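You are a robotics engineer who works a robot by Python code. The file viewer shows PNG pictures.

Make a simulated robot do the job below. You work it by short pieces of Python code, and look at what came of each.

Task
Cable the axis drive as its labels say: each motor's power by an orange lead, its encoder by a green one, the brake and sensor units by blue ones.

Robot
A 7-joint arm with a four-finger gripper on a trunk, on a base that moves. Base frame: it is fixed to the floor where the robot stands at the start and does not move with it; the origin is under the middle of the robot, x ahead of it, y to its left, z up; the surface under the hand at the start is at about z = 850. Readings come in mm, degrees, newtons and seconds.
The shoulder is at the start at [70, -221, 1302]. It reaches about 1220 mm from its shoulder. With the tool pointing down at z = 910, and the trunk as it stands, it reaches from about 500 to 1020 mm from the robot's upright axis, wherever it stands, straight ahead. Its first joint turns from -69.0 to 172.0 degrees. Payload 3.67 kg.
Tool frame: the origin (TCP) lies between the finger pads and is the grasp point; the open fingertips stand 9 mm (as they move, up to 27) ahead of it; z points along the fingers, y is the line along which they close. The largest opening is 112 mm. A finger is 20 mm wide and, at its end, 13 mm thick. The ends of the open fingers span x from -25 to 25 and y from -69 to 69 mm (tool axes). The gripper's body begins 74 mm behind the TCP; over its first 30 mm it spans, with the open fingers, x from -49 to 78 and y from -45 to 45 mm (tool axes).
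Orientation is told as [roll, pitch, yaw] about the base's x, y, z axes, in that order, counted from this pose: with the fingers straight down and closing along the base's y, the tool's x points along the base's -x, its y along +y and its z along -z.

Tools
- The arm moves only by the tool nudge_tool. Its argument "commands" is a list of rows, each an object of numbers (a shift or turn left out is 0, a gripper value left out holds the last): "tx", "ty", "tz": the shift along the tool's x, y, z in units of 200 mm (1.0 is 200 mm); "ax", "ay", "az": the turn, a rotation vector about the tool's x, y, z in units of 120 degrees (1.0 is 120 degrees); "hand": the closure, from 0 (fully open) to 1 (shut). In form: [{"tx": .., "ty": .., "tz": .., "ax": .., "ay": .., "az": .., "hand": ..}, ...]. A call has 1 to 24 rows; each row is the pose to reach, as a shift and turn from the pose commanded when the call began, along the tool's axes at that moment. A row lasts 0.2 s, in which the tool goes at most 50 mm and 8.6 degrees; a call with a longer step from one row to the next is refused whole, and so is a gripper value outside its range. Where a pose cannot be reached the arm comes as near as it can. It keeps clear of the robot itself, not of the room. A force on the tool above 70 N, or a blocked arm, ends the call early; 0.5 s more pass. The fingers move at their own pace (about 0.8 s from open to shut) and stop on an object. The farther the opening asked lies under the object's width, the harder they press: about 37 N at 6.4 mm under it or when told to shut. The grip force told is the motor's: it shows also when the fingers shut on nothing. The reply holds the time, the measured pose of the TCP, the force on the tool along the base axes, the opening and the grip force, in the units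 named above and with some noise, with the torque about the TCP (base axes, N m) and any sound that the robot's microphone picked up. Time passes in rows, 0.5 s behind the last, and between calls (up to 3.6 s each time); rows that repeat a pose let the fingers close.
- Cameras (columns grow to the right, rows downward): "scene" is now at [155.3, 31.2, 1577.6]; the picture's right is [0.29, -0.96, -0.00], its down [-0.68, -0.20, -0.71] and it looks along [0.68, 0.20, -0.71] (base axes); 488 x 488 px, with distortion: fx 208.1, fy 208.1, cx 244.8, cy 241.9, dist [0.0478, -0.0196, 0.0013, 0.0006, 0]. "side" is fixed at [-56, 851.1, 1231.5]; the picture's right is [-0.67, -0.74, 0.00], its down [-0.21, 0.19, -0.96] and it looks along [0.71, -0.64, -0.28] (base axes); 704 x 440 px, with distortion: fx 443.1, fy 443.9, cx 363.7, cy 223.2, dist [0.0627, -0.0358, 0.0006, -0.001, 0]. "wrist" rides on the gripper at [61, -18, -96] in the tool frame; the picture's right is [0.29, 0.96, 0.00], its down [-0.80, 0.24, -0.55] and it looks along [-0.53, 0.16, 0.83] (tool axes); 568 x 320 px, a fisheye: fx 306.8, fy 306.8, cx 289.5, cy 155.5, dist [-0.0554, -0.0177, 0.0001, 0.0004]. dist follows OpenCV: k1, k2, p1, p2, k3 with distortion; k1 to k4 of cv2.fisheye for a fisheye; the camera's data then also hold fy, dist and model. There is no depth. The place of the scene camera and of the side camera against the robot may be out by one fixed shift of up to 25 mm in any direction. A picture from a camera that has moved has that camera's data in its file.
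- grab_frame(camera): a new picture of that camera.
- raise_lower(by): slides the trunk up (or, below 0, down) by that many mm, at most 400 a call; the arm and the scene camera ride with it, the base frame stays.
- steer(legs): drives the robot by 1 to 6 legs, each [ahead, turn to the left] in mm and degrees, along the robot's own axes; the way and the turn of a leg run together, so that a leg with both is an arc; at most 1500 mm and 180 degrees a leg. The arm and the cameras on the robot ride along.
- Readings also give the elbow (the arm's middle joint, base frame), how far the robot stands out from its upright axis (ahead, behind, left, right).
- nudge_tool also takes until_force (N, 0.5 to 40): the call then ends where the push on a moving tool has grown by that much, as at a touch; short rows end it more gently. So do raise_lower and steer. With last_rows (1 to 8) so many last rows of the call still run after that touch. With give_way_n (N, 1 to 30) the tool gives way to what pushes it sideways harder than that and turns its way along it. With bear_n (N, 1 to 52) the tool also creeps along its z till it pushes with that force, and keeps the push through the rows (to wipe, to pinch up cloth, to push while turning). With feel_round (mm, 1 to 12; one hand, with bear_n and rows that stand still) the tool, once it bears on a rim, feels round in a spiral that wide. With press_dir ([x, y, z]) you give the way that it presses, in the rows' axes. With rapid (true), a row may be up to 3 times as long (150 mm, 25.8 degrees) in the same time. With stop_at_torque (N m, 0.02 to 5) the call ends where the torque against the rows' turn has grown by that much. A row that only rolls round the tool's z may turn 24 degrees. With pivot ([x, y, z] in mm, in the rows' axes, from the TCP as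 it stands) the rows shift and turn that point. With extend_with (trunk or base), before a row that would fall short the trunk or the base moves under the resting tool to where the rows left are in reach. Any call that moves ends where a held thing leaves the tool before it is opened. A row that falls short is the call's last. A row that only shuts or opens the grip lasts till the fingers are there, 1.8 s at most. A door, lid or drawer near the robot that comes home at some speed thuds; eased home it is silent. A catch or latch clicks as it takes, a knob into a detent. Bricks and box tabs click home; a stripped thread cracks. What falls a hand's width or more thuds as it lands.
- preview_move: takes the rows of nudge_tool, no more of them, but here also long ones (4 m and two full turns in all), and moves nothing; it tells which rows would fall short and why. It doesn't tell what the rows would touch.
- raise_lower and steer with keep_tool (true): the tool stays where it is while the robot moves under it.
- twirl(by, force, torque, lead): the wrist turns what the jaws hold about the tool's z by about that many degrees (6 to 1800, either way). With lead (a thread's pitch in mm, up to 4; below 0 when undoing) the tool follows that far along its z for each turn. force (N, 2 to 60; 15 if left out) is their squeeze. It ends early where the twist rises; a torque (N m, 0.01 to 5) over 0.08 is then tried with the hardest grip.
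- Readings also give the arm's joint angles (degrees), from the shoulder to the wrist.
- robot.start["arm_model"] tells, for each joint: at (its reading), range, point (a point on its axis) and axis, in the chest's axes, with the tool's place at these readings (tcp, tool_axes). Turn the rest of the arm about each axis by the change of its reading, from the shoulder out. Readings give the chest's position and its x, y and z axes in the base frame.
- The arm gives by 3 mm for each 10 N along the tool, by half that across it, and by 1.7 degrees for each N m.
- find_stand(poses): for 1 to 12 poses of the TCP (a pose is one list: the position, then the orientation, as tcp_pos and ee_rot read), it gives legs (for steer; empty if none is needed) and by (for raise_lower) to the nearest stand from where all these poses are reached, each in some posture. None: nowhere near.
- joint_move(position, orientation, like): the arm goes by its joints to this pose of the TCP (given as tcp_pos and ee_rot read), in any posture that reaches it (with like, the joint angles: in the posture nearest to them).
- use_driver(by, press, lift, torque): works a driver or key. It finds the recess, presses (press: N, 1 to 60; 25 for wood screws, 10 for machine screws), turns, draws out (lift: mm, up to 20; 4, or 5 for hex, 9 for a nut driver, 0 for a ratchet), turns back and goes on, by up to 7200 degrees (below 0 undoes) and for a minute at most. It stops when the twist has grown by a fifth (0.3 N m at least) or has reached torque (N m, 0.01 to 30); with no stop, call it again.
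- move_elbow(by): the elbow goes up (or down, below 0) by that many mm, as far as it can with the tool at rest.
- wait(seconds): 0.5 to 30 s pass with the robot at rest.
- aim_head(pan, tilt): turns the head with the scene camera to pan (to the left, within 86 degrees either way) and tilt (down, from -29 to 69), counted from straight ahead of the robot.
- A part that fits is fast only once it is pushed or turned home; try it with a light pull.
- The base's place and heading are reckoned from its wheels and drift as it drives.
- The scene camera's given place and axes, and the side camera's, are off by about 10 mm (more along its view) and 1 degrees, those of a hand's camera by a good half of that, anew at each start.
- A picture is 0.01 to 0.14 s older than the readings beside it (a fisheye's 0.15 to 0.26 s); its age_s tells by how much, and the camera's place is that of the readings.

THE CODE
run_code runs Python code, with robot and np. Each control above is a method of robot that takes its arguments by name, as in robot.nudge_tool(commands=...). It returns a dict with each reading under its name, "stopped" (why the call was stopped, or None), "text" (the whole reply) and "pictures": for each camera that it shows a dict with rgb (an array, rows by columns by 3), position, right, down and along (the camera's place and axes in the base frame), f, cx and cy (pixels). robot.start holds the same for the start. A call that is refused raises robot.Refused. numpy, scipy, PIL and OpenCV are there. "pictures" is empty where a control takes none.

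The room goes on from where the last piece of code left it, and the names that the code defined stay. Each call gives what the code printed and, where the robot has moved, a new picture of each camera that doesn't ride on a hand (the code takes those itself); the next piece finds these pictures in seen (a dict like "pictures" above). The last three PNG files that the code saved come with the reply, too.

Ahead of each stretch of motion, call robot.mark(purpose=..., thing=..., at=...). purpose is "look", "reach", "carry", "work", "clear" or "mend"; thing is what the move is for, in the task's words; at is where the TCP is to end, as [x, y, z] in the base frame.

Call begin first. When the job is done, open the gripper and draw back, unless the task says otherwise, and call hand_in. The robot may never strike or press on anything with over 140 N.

Request:
begin()

```text
The code runs in /workdir/runs/start0.
time: 0.0
tcp_pos: [713.7, -173.4, 1241.6]
ee_rot: [-0.1, 0.0, 0.0]
contact_force: [0.1, -0.6, 0.1]
torque: [0.0, 0.02, -0.02]
width: 112.0
grasp_force: 0.1
joint angles: [153.9, 1.1, 6.3, 105.4, -5.0, -48.8, 8.4]
elbow: [331.0, -228.9, 1752.4]
trunk travel left (down, up): [-750.0, 90.0]
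robot x, y, heading: [-0.0, 4.3, -0.2]
stands out: [773.0, 280.0, 300.0, 300.0]
chest position: [0.3, 0.3, 1302.2]
chest axes: [[1.0, 0.0, -0.0002], [0.0, 1.0, 0.0003], [0.0002, -0.0003, 1.0]]
head pan, tilt: [16.7, 45.0]
at 0 s; pictures: scene, side
```

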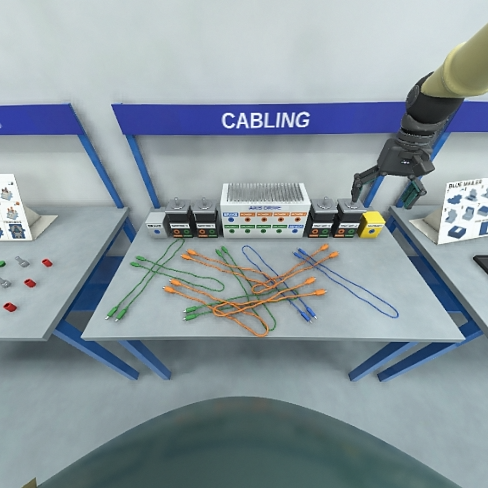

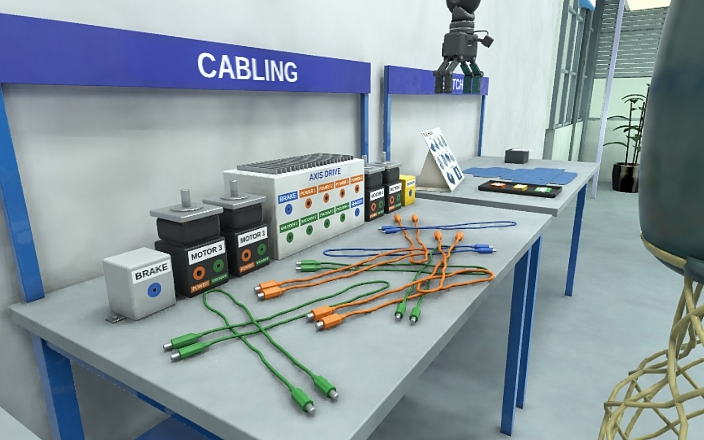

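```python
import numpy as np, cv2, json
from PIL import Image
s=robot.start
for k,v in s.items():
    if k!='pictures': print(k, v)
for k,p in s['pictures'].items():
    print(k,{kk:(vv if kk!='rgb' else vv.shape) for kk,vv in p.items()})
def up(rgb,box,sc,name):
    x0,y0,x1,y1=box
    im=Image.fromarray(rgb[y0:y1,x0:x1]).resize(((x1-x0)*sc,(y1-y0)*sc),Image.LANCZOS)
    im.save(name)
up(s['pictures']['scene']['rgb'],(80,170,470,350),4,'a.png')
up(s['pictures']['side']['rgb'],(90,130,530,430),3,'b.png')
w=robot.grab_frame(camera='wrist')
print(w.keys())
p=w['pictures']['wrist']; print({kk:(vv if kk!='rgb' else vv.shape) for kk,vv in p.items()})
up(p['rgb'],(0,0,568,320),2,'c.png')
```

```text
stopped None
text time: 0.0
tcp_pos: [713.7, -173.4, 1241.6]
ee_rot: [-0.1, 0.0, 0.0]
contact_force: [0.1, -0.6, 0.1]
torque: [0.0, 0.02, -0.02]
width: 112.0
grasp_force: 0.1
joint angles: [153.9, 1.1, 6.3, 105.4, -5.0, -48.8, 8.4]
elbow: [331.0, -228.9, 1752.4]
trunk travel left (down, up): [-750.0, 90.0]
robot x, y, heading: [-0.0, 4.3, -0.2]
stands out: [773.0, 280.0, 300.0, 300.0]
chest position: [0.3, 0.3, 1302.2]
chest axes: [[1.0, 0.0, -0.0002], [0.0, 1.0, 0.0003], [0.0002, -0.0003, 1.0]]
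head pan, tilt: [16.7, 45.0]
time 0.0
tcp_pos [713.7, -173.4, 1241.6]
ee_rot [-0.1, 0.0, 0.0]
contact_force [0.1, -0.6, 0.1]
torque [0.0, 0.02, -0.02]
width 112.0
grasp_force 0.1
joint angles [153.9, 1.1, 6.3, 105.4, -5.0, -48.8, 8.4]
elbow [331.0, -228.9, 1752.4]
trunk travel left (down, up) [-750.0, 90.0]
robot x, y, heading [-0.0, 4.3, -0.2]
stands out [773.0, 280.0, 300.0, 300.0]
chest position [0.3, 0.3, 1302.2]
chest axes [[1.0, 0.0, -0.0002], [0.0, 1.0, 0.0003], [0.0002, -0.0003, 1.0]]
head pan, tilt [16.7, 45.0]
arm_model {'at': [153.87, 1.09, 6.28, 105.45, -4.98, -48.76, 8.45], 'range': [[-66.0, 170.0], [-23.0, 147.0], [-147.0, 147.0], [2.0, 144.0], [-164.0, 164.0], [-115.0, 115.0], [-172.0, 172.0]], 'point': [[69.8, -135.8, 0.1], [69.8, -221.1, 0.2], [138.5, -224.1, 140.2], [331.4, -226.9, 451.0], [469.8, -209.6, 377.1], [712.6, -173.6, 162.0], [712.6, -173.6, 107.0]], 'axis': [[0.0, -1.0, 0.0003], [0.8978, -0.0001, -0.4403], [0.4403, -0.0189, 0.8977], [-0.0898, 0.9938, 0.0649], [0.7438, 0.1103, -0.6592], [0.1469, -0.9891, 0.0003], [0.0001, -0.0003, -1.0]], 'slides': [False, False, False, False, False, False, False], 'tcp': [712.6, -173.7, -59.5], 'tool_axes': [[-1.0, 0.0, -0.0001], [0.0, 1.0, -0.0003], [0.0001, -0.0003, -1.0]]}
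scene {'position': array([ 155.3,   31.2, 1577.6]), 'right': array([ 2.880e-01, -9.576e-01, -3.000e-04]), 'down': array([-0.6771, -0.2034, -0.7072]), 'along': array([ 0.6772,  0.2039, -0.707 ]), 'f': 208.1, 'cx': 244.8, 'cy': 241.9, 'fy': 208.1, 'dist': array([ 0.0478, -0.0196,  0.0013,  0.0006,  0.    ]), 'model': 'radial', 'age_s': 0.02, 'rgb': (488, 488, 3)}
wrist {'position': array([ 652.2, -191.9, 1337.3]), 'right': array([-2.867e-01,  9.580e-01,  1.000e-04]), 'down': array([0.7971, 0.2385, 0.5547]), 'along': array([ 0.5313,  0.1591, -0.8321]), 'f': 306.8, 'cx': 289.5, 'cy': 155.5, 'fy': 306.8, 'dist': array([-0.0554, -0.0177,  0.0001,  0.0004]), 'model': 'fisheye', 'age_s': 0.211, 'rgb': (320, 568, 3)}
side {'position': array([ -56. ,  851.1, 1231.5]), 'right': array([-0.6684, -0.7438,  0.    ]), 'down': array([-0.2081,  0.187 , -0.9601]), 'along': array([ 0.7141, -0.6417, -0.2797]), 'f': 443.1, 'cx': 363.7, 'cy': 223.2, 'fy': 443.9, 'dist': array([ 0.0627, -0.0358,  0.0006, -0.001 ,  0.    ]), 'model': 'radial', 'age_s': 0.059, 'rgb': (440, 704, 3)}
dict_keys(['stopped', 'text', 'taken', 'pictures'])
{'position': array([ 652.2, -191.9, 1337.3]), 'right': array([-2.867e-01,  9.580e-01,  1.000e-04]), 'down': array([0.7971, 0.2385, 0.5547]), 'along': array([ 0.5313,  0.1591, -0.8321]), 'f': 306.8, 'cx': 289.5, 'cy': 155.5, 'fy': 306.8, 'dist': array([-0.0554, -0.0177,  0.0001,  0.0004]), 'model': 'fisheye', 'age_s': 0.211, 'rgb': (320, 568, 3)}
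at 0 s; pictures: a.png, b.png, c.png
```

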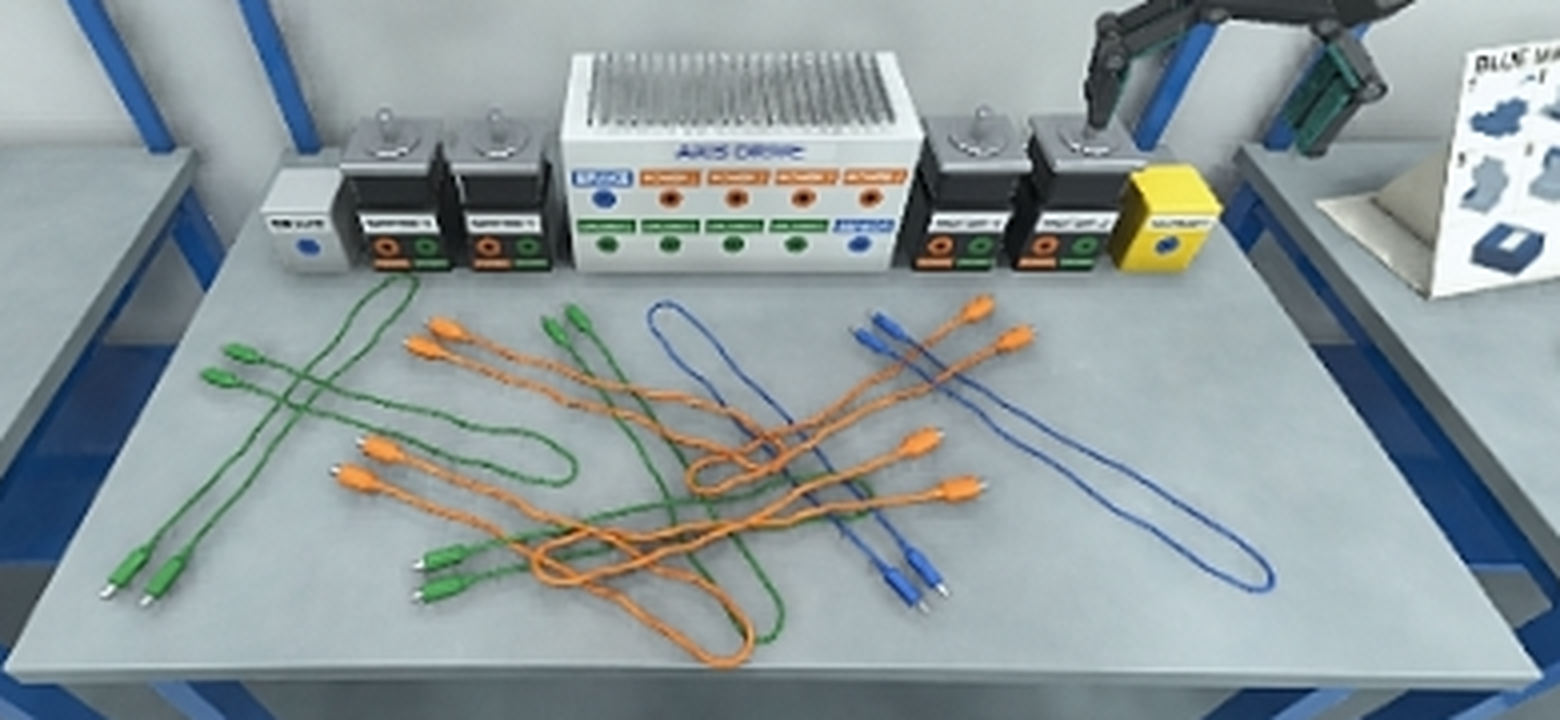

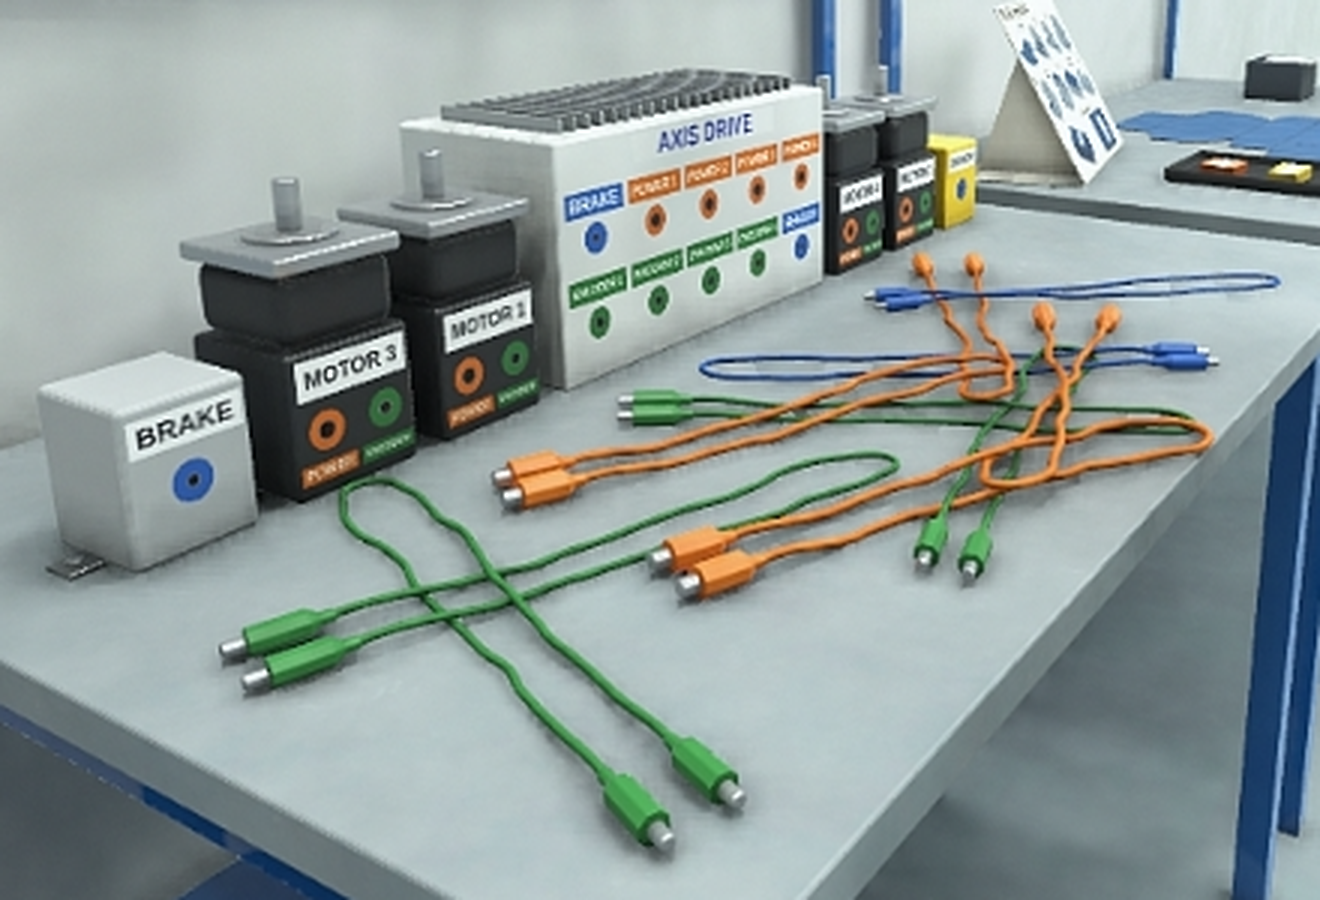

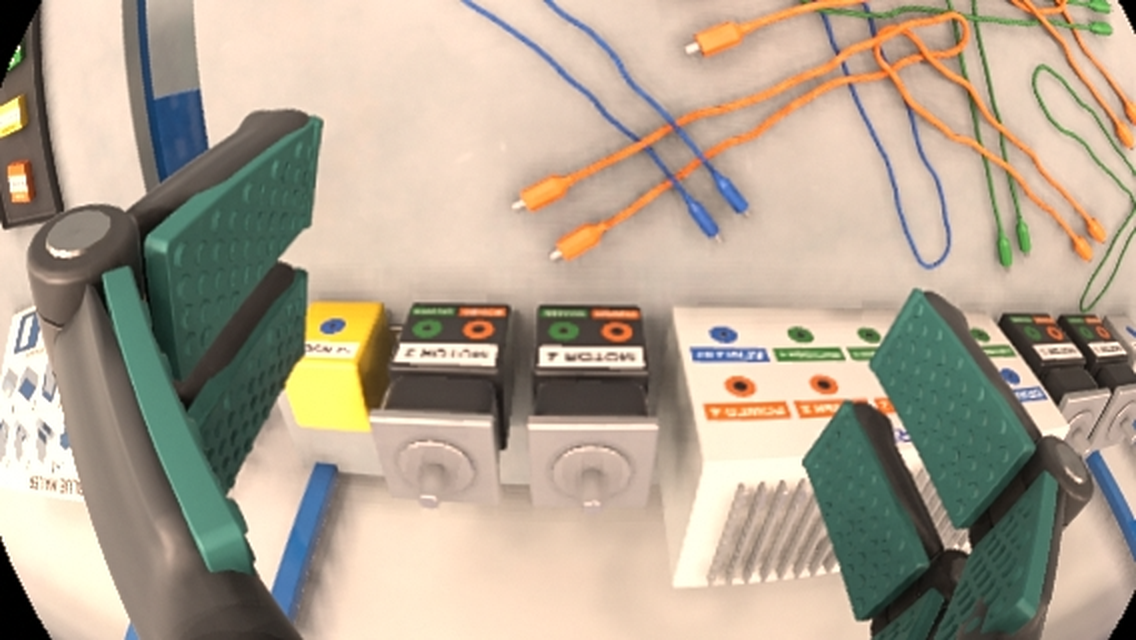

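```python
import time
from scipy.spatial.transform import Rotation as Rot
from scipy.optimize import least_squares
np.set_printoptions(precision=2,suppress=True,linewidth=160)
def avg(cam,n=8):
    acc=None;ps=[]
    for i in range(n):
        p=robot.grab_frame(camera=cam)['pictures'][cam]
        acc=p['rgb'].astype(float) if acc is None else acc+p['rgb']
        ps.append(p)
    q=dict(ps[-1]); q['rgb']=np.clip(acc/n+0.5,0,255).astype(np.uint8)
    for k in ('position','right','down','along'):
        q[k]=np.mean([x[k] for x in ps],0)
    q['sd']=np.std([x['position'] for x in ps],0)
    return q
t=time.time()
S0=avg('scene'); D0=avg('side'); W0=avg('wrist')
print(time.time()-t, S0['sd'],W0['sd'], W0['position'])
def Rc(p):
    M=np.array([p['right'],p['down'],p['along']]).T
    u,_,vt=np.linalg.svd(M); return u@vt
def Kof(p): return np.array([[p['f'],0,p['cx']],[0,p['fy'],p['cy']],[0,0,1.]])
def projc(p,Xc):
    Xc=np.atleast_2d(Xc); d=p['dist']
    if p['model']=='fisheye':
        r=np.hypot(Xc[:,0],Xc[:,1])+1e-12; th=np.arctan2(r,Xc[:,2])
        td=th*(1+d[0]*th**2+d[1]*th**4+d[2]*th**6+d[3]*th**8)
        x=td*Xc[:,0]/r;y=td*Xc[:,1]/r
    else:
        a=Xc[:,0]/Xc[:,2];b=Xc[:,1]/Xc[:,2];r2=a*a+b*b
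        k=1+d[0]*r2+d[1]*r2**2+d[4]*r2**3
        x=a*k+2*d[2]*a*b+d[3]*(r2+2*a*a); y=b*k+d[2]*(r2+2*b*b)+2*d[3]*a*b
    return np.stack([p['f']*x+p['cx'],p['fy']*y+p['cy']],1)
def proj(p,X): return projc(p,(np.atleast_2d(X)-p['position'])@Rc(p))
def rayc(p,uv):
    uv=np.atleast_2d(np.array(uv,float)); d=p['dist']
    x=(uv[:,0]-p['cx'])/p['f'];y=(uv[:,1]-p['cy'])/p['fy']
    if p['model']=='fisheye':
        td=np.hypot(x,y)+1e-12; th=td.copy()
        for i in range(20):
            f=th*(1+d[0]*th**2+d[1]*th**4+d[2]*th**6+d[3]*th**8)-td
            th-=f/(1+3*d[0]*th**2+5*d[1]*th**4+7*d[2]*th**6+9*d[3]*th**8)
        return np.stack([np.sin(th)*x/td,np.sin(th)*y/td,np.cos(th)],1)
    a=x.copy();b=y.copy()
    for i in range(40):
        r2=a*a+b*b;k=1+d[0]*r2+d[1]*r2**2+d[4]*r2**3
        a,b=(x-2*d[2]*a*b-d[3]*(r2+2*a*a))/k,(y-d[2]*(r2+2*b*b)-2*d[3]*a*b)/k
    v=np.stack([a,b,np.ones_like(a)],1);return v/np.linalg.norm(v,axis=1)[:,None]
def ray(p,uv): return rayc(p,uv)@Rc(p).T
def onz(p,uv,z):
    r=ray(p,uv);return p['position']+r*((z-p['position'][2])/r[:,2])[:,None]
def tri(obs):
    A=np.zeros((3,3));b=np.zeros(3)
    for p,uv in obs:
        r=ray(p,uv)[0];M=np.eye(3)-np.outer(r,r);A+=M;b+=M@p['position']
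    X=np.linalg.solve(A,b)
    return X,[np.round(proj(p,X)[0]-uv,1) for p,uv in obs]
def crop(rgb,box,sc,name,grid=0,pts=None):
    x0,y0,x1,y1=box
    im=cv2.resize(rgb[y0:y1,x0:x1],None,fx=sc,fy=sc,interpolation=cv2.INTER_CUBIC)
    if grid:
        for x in range((x0//grid+1)*grid,x1,grid):
            X=int((x-x0+.5)*sc);cv2.line(im,(X,0),(X,8),(255,0,0),1);cv2.putText(im,str(x),(X-12,20),0,.4,(255,0,0),1)
        for y in range((y0//grid+1)*grid,y1,grid):
            Y=int((y-y0+.5)*sc);cv2.line(im,(0,Y),(8,Y),(255,0,0),1);cv2.putText(im,str(y),(10,Y+4),0,.4,(255,0,0),1)
    if pts is not None:
        for u,v in pts:
            cv2.drawMarker(im,(int((u-x0+.5)*sc),int((v-y0+.5)*sc)),(255,0,255),cv2.MARKER_CROSS,9,1)
    if name: Image.fromarray(im).save(name)
    return im
crop(D0['rgb'],(255,160,425,260),8,'a.png',10)
crop(S0['rgb'],(135,185,395,250),6,'b.png',10)
crop(W0['rgb'],(140,130,568,230),4,'c.png',20)
```

```text
18.274152278900146 [0. 0. 0.] [0. 0. 0.] [ 652.2 -191.9 1337.3]
at 0 s; pictures: a.png, b.png, c.png
```

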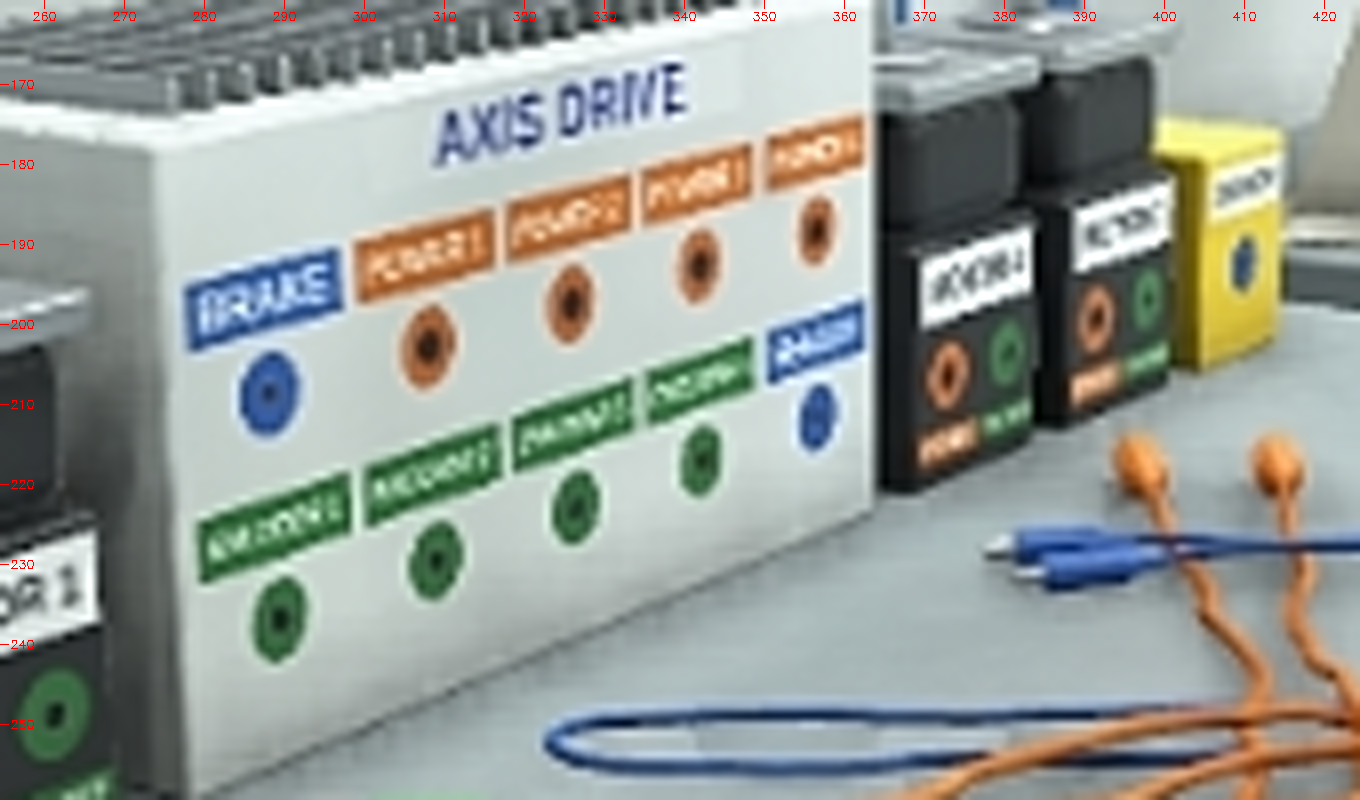

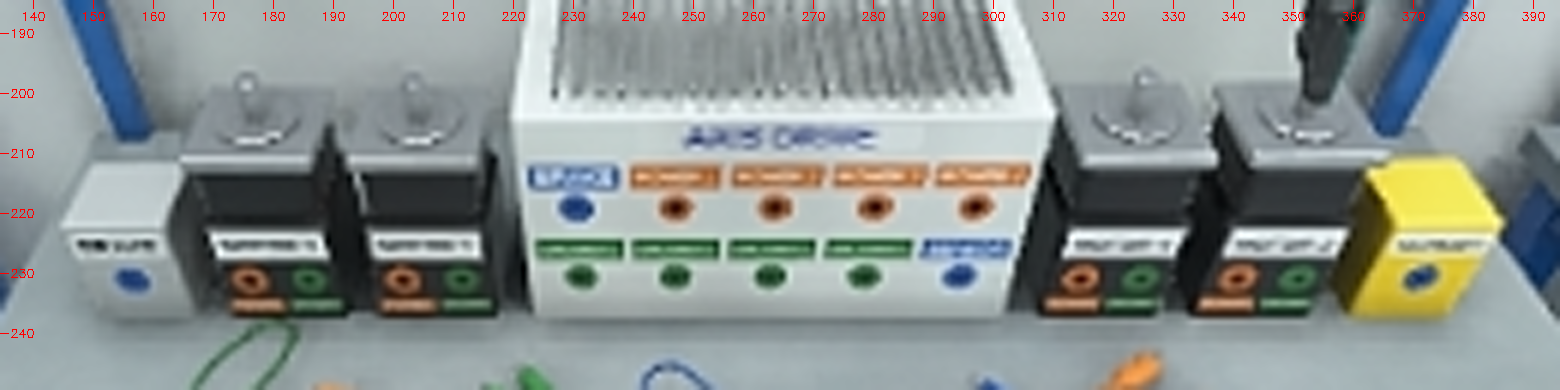

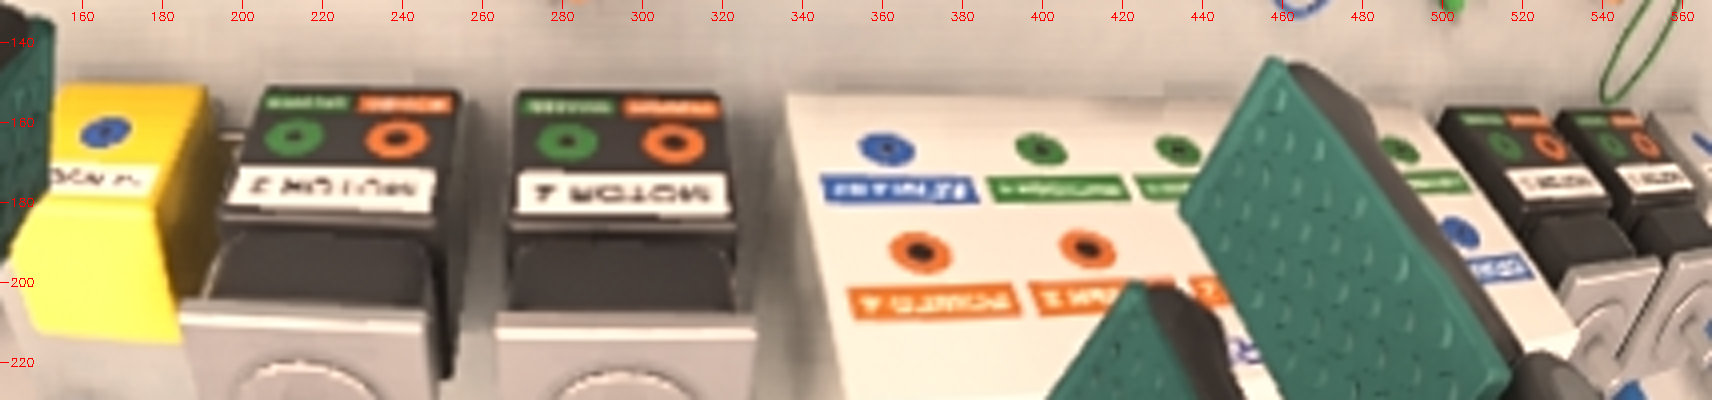

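```python
names=['UB','M3P','M3E','M1P','M1E','DB','P1','P2','P3','P4','E1','E2','E3','E4','DS','M4P','M4E','M2P','M2E','US']
pD=dict(zip(names,[(153.9,289.6),(198.3,272.6),(218,265.4),(245.7,255),(261.3,248.8),(288.1,208.6),(308,202.7),(325.8,197.4),(342,192.7),(356.6,188.3),(289.5,236.8),(309,229.5),(326.5,222.8),(342.3,217),(356.6,211.4),(373,206.3),(380.5,203.5),(391.5,199.1),(398.1,196.7),(410,192.7)]))
pS=dict(zip(names,[(156.6,231.2),(176.2,231.1),(186.1,231),(201.6,231),(211.6,231),(230.6,219.1),(247.1,219),(263.6,219),(280.3,219),(297,218.9),(231.4,230.5),(247,230.5),(262.8,230.5),(278.4,230.5),(294.5,230.4),(314.6,230.8),(324.6,230.7),(340.7,230.7),(351,230.7),(371.2,230.6)]))
pW=dict(US=(165.8,162.2),M2E=(213,163.6),M2P=(238.7,164),M4E=(281.2,164.8),M4P=(308.2,165.1),DS=(361,166.8),E4=(399.7,166.8),E3=(434,166.8),P4=(369.5,192.4),P3=(411.3,191.5),DB=(504.5,187.5),M1E=(515.5,165.7),M1P=(526.8,165.7),M3E=(542.5,165.5),M3P=(550.5,165.5))
for n in names:
    X,e=tri([(S0,pS[n]),(D0,pD[n])])
    o=''
    if n in pW:
        X2,e2=tri([(S0,pS[n]),(D0,pD[n]),(W0,pW[n])]); o=(X2,e2)
    print(n,X,e,o)
crop(S0['rgb'],(95,230,255,345),9,'a.png',10)
crop(S0['rgb'],(230,230,410,345),8,'b.png',10)
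crop(D0['rgb'],(150,200,530,425),4,'c.png',20)
```

```text
UB [739.68 642.3  903.12] [array([0.6, 1.7]), array([-3.4, -3.6])] 
M3P [765.8  553.58 903.01] [array([0.6, 1.9]), array([-3.4, -3.6])] (array([764.59, 553.54, 903.5 ]), [array([0.5, 2. ]), array([-3.1, -3.7]), array([-0.1,  0.2])])
M3E [779.15 508.54 902.63] [array([0.7, 2.1]), array([-3.5, -3.8])] (array([776.35, 508.73, 904.24]), [array([0.3, 2.2]), array([-3.1, -4.1]), array([-0.4,  0.3])])
M1P [799.46 437.53 902.4 ] [array([0.7, 2.3]), array([-3.6, -3.8])] (array([796.62, 437.89, 903.95]), [array([0.3, 2.4]), array([-3.1, -4.1]), array([-0.4,  0.3])])
M1E [813.3  392.04 902.15] [array([0.6, 2.3]), array([-3.4, -3.7])] (array([809.45, 392.64, 904.13]), [array([0.2, 2.5]), array([-2.9, -4. ]), array([-0.6,  0.5])])
DB [838.65 300.83 975.99] [array([0.7, 2.5]), array([-3.2, -3.7])] (array([834.41, 301.92, 978.06]), [array([0.1, 2.7]), array([-2.7, -4.1]), array([-0.8,  0.5])])
P1 [859.79 229.1  975.74] [array([0.7, 2.7]), array([-3.3, -3.7])] 
P2 [880.67 157.41 975.37] [array([0.7, 2.8]), array([-3.3, -3.7])] 
P3 [901.9   84.98 974.68] [array([0.7, 3. ]), array([-3.3, -3.7])] (array([895.  ,  88.14, 977.67]), [array([-0.2,  3.3]), array([-2.7, -4.2]), array([-1.6,  0.8])])
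P4 [923.05  12.89 974.48] [array([0.7, 3.2]), array([-3.4, -3.7])] (array([915.56,  16.83, 977.57]), [array([-0.2,  3.5]), array([-2.7, -4.2]), array([-1.8,  0.9])])
E1 [839.71 300.9  905.04] [array([0.6, 2.5]), array([-3.4, -3.7])] 
E2 [860.42 229.3  904.72] [array([0.6, 2.6]), array([-3.5, -3.7])] 
E3 [881.79 156.99 904.33] [array([0.6, 2.7]), array([-3.4, -3.6])] (array([875.23, 159.46, 907.53]), [array([-0.1,  3. ]), array([-2.7, -4.1]), array([-1.2,  0.9])])
E4 [902.41  85.54 903.83] [array([0.7, 2.9]), array([-3.5, -3.6])] (array([895.65,  88.56, 907.05]), [array([-0.1,  3.2]), array([-2.8, -4.1]), array([-1.3,  0.9])])
DS [924.85  12.33 903.38] [array([0.7, 3. ]), array([-3.5, -3.5])] (array([916.79,  16.46, 907.06]), [array([-0.3,  3.4]), array([-2.8, -4. ]), array([-1.6,  1.1])])
M4P [952.4  -79.63 899.29] [array([0.7, 3.3]), array([-3.6, -3.5])] (array([943.01, -74.14, 903.3 ]), [array([-0.4,  3.7]), array([-2.8, -4. ]), array([-1.9,  1.4])])
M4E [ 965.74 -124.89  899.13] [array([0.8, 3.4]), array([-3.6, -3.6])] (array([ 956.37, -119.16,  902.89]), [array([-0.3,  3.9]), array([-2.9, -3.9]), array([-1.8,  1.5])])
M2P [ 987.1  -197.19  898.96] [array([0.8, 3.5]), array([-3.6, -3.5])] (array([ 977.47, -191.04,  902.39]), [array([-0.3,  4. ]), array([-2.9, -3.7]), array([-1.6,  1.9])])
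M2E [1001.   -243.46  898.21] [array([0.8, 3.6]), array([-3.6, -3.5])] (array([ 991.02, -236.66,  901.69]), [array([-0.3,  4.2]), array([-2.9, -3.7]), array([-1.7,  1.8])])
US [1029.64 -334.54  895.52] [array([0.9, 3.9]), array([-3.8, -3.6])] (array([1019.31, -327.47,  898.55]), [array([-0.2,  4.6]), array([-3. , -3.7]), array([-1.3,  2.3])])
at 0 s; pictures: a.png, b.png, c.png
```

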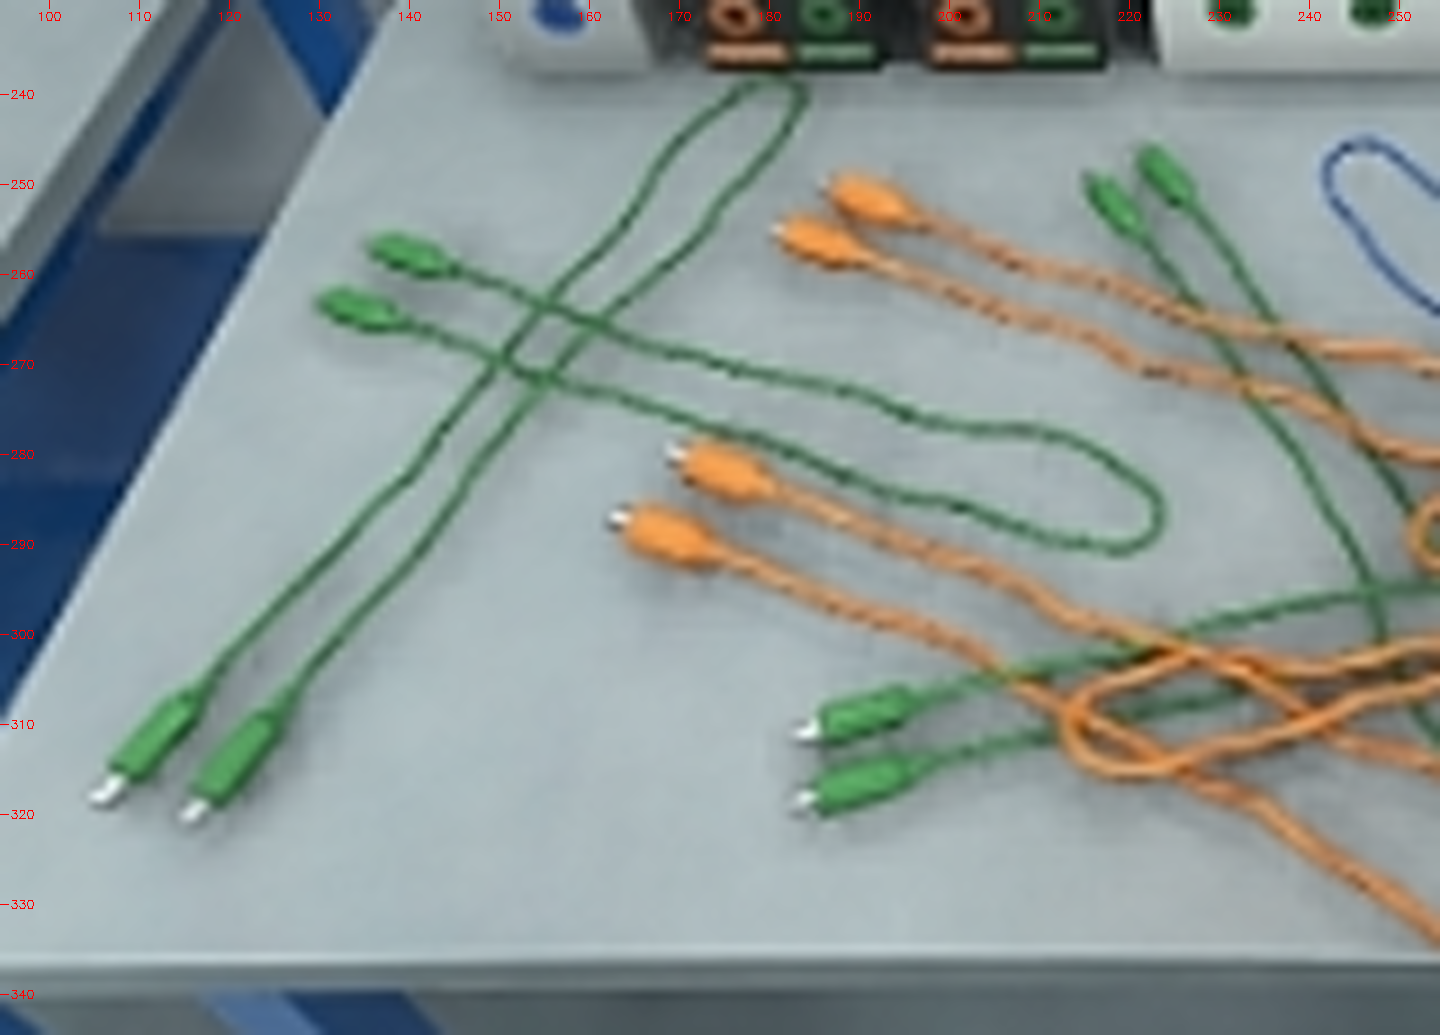

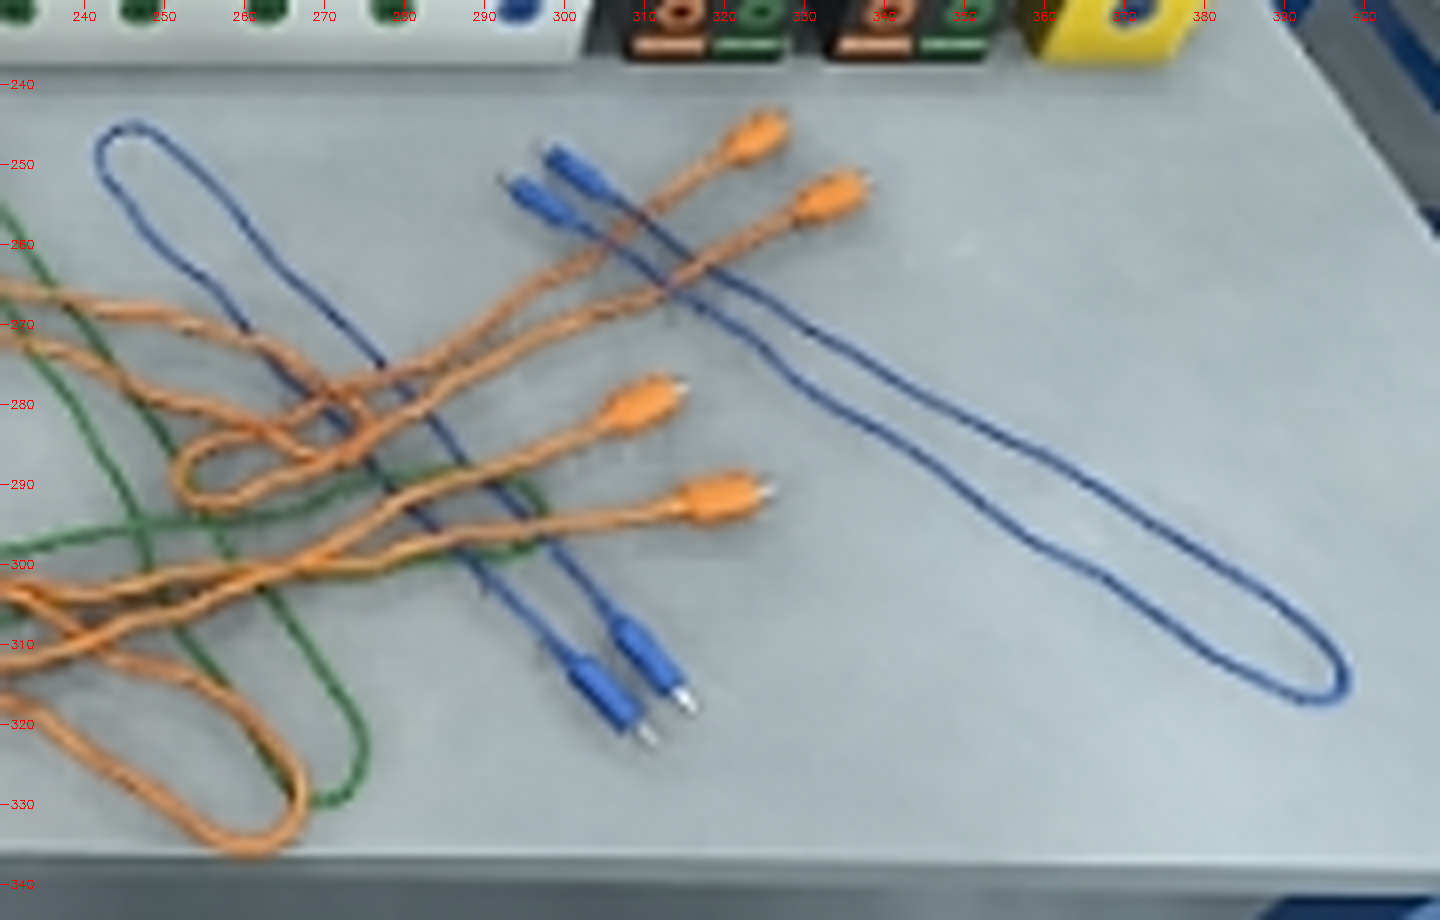

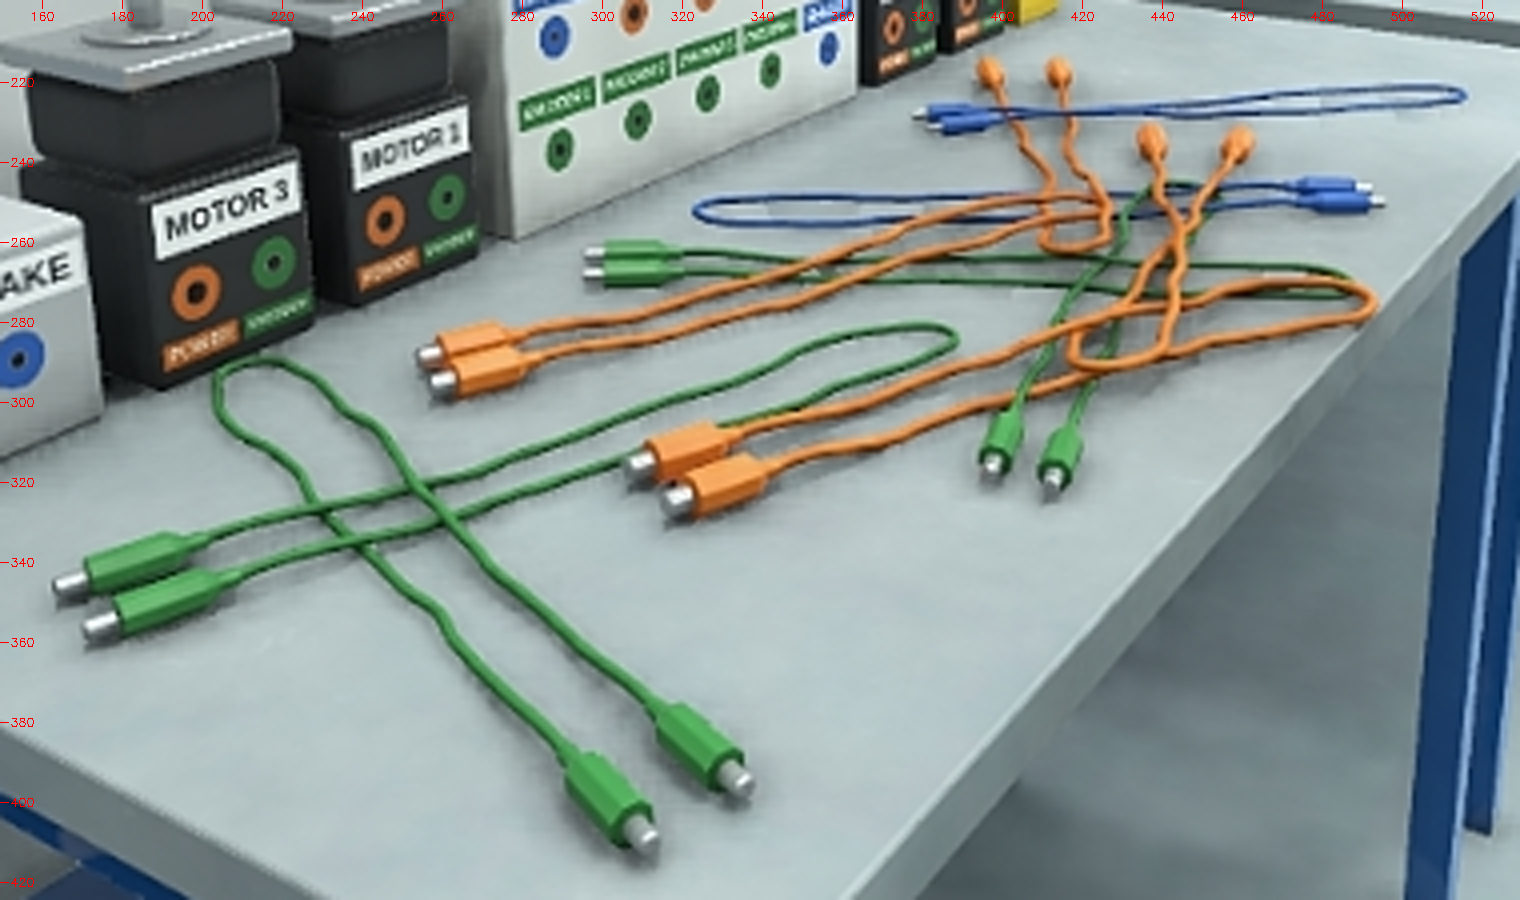

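```python
def adj(p,c):
    q=dict(p); R=Rot.from_rotvec(np.radians(c[3:6])).as_matrix()@Rc(p)
    q['position']=p['position']+c[:3]; q['right'],q['down'],q['along']=R.T; return q
low_m=['M3P','M3E','M1P','M1E','M4P','M4E','M2P','M2E']; low_d=['E1','E2','E3','E4','DS']; up_d=['DB','P1','P2','P3','P4']
tipsS=dict(G1a=(105.3,318.2),G1b=(115.3,320.4),O2a=(168.7,280),O2b=(162.5,287),G4a=(183.2,311),G4b=(183.2,318.7),B2a=(316.2,318.3),B2b=(310.8,322.5),O4a=(315.4,277.7),O4b=(326,290.7))
tipsD=dict(G1a=(311.5,409.5),G1b=(334.5,395),O2a=(307,316.5),O2b=(316.8,325.3),G4a=(397,315.5),G4b=(412.3,320),B2a=(492.3,246.5),B2b=(495.8,249.8))
cenS=dict(O3a=(324,246.4),O3b=(333.6,254.1),O4a=(309.8,280.1),B1a=(301,250.5),B1b=(296.6,254.6),G3a=(224.3,249.2),G3b=(218.4,252.4),O1a=(190.6,251.6),O1b=(185.3,256.6))
cenW=dict(O3a=(288.5,120),O3b=(272,95.5),O4a=(359,19),B1a=(366,96),B1b=(351.5,110),G3a=(502,124),G3b=(511,118),O1a=(541,123),O1b=(547.5,115))
cenD=dict(O3a=(397,217.5),O3b=(414,217.5),O4a=(437.3,234.5),B1a=(387,227.5),B1b=(390.5,230.7),G3a=(307.5,262.7),G3b=(307.5,267.5),O1a=(268.5,285),O1b=(272.3,292))
def unpack(x):
    cS,cD,cW=x[0:6],x[6:12],x[12:18]; sh=x[18:21]; ang,u0,zm,zl,zu,zb,zt,um=x[21:29]
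    n=np.array([np.cos(np.radians(ang)),np.sin(np.radians(ang)),0]);l=np.array([-n[1],n[0],0])
    P={}
    for i,k in enumerate(names):
        z=zm if k in low_m else zl if k in low_d else zu if k in up_d else zb
        P[k]=n*(u0+(um if k in low_m else 0))+l*x[29+i]+[0,0,z]
    j=49;T={};C={}
    for k in tipsD: T[k]=np.array([x[j],x[j+1],zt+dict(G=9.5,O=12,B=8)[k[0]]]);j+=2
    for k in cenS: C[k]=np.array([x[j],x[j+1],zt+dict(G=9.5,O=12,B=8)[k[0]]]);j+=2
    return adj(S0,cS+np.r_[sh,0,0,0]),adj(D0,cD+np.r_[sh,0,0,0]),adj(W0,cW),P,T,C
def res(x):
    S,D,W,P,T,C=unpack(x);r=[]
    for k in names:
        r+=list((proj(S,P[k])[0]-pS[k])/.25);r+=list((proj(D,P[k])[0]-pD[k])/.3)
        if k in pW:r+=list((proj(W,P[k])[0]-pW[k])/.4)
    for k in T: r+=list((proj(S,T[k])[0]-tipsS[k])/.5);r+=list((proj(D,T[k])[0]-tipsD[k])/.7)
    for k in C: r+=list((proj(S,C[k])[0]-cenS[k])/.5);r+=list((proj(D,C[k])[0]-cenD[k])/.8);r+=list((proj(W,C[k])[0]-cenW[k])/.8)
    r+=list(x[0:3]/7)+list(x[3:6]/.7)+list(x[6:9]/7)+list(x[9:12]/.7)+list(x[12:15]/4)+list(x[15:18]/.4)+list(x[18:21]/12)+[(x[27]-850)/5]
    return np.array(r)
n=np.array([np.cos(.29),np.sin(.29),0]);l=np.array([-n[1],n[0],0])
x0=[0]*21+[16.6,885,903,905,976,903,850,0]+[tri([(S0,pS[k]),(D0,pD[k])])[0]@l for k in names]
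for k in tipsD:x0+=list(onz(S0,tipsS[k],860)[0,:2])
for k in cenS:x0+=list(onz(S0,cenS[k],860)[0,:2])
o=least_squares(res,np.array(x0,float),loss='soft_l1');x=o.x
print(np.sqrt(np.mean(o.fun**2)),x[:21].reshape(-1,3),x[21:29],x[29:49])
Sa,Da,Wa,P0,T0,C0=unpack(x); xBA0=x.copy()
ang=np.radians(x[21]);n=np.array([np.cos(ang),np.sin(ang),0]);l=np.array([-n[1],n[0],0])
# top view
def topview(p,z,name,ur=(330,950),vr=(520,-720),sc=1.25,n=n,l=l):
    us=np.arange(ur[1],ur[0],-1/sc);vs=np.arange(vr[0],vr[1],-1/sc)
    U,V=np.meshgrid(us,vs,indexing='ij');X=U[...,None]*n+V[...,None]*l+np.array([0,0,z])
    uv=proj(p,X.reshape(-1,3)).reshape(U.shape+(2,)).astype(np.float32)
    im=cv2.remap(p['rgb'],uv[...,0],uv[...,1],cv2.INTER_CUBIC)
    for u in range(int(np.ceil(ur[0]/50))*50,int(ur[1]),50):
        Y=int((ur[1]-u)*sc);cv2.line(im,(0,Y),(10,Y),(255,0,0),1);cv2.putText(im,str(u),(12,Y+4),0,.4,(255,0,0),1)
    for v in range(int(np.ceil(vr[1]/50))*50,int(vr[0]),50):
        X_=int((vr[0]-v)*sc);cv2.line(im,(X_,0),(X_,10),(255,0,0),1);cv2.putText(im,str(v),(X_-12,22),0,.4,(255,0,0),1)
    if name:Image.fromarray(im).save(name)
    return im
topview(Sa,x[27]+7,'a.png')
crop(D0['rgb'],(415,0,515,105),9,'b.png',10)
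crop(D0['rgb'],(155,320,345,420),8,'c.png',10)
```

```text
1.2624991491961928 [[-0.77  0.35  0.53]
 [ 0.15  0.94 -0.69]
 [-0.2   2.24 -1.5 ]
 [-0.37 -0.53  0.07]
 [ 0.32 -0.83 -2.14]
 [ 0.2   0.12  0.25]
 [-2.93  9.16 -2.81]] [ 15.75 883.47 901.25 904.48 974.87 900.98 854.71   0.18] [ 425.16  332.72  285.99  211.98  164.95   70.42   -4.08  -78.36 -153.14 -227.65   70.4    -3.88  -78.62 -152.86 -228.02 -322.24 -369.04 -443.43 -490.26
 -582.45]
at 0 s; pictures: a.png, b.png, c.png
```

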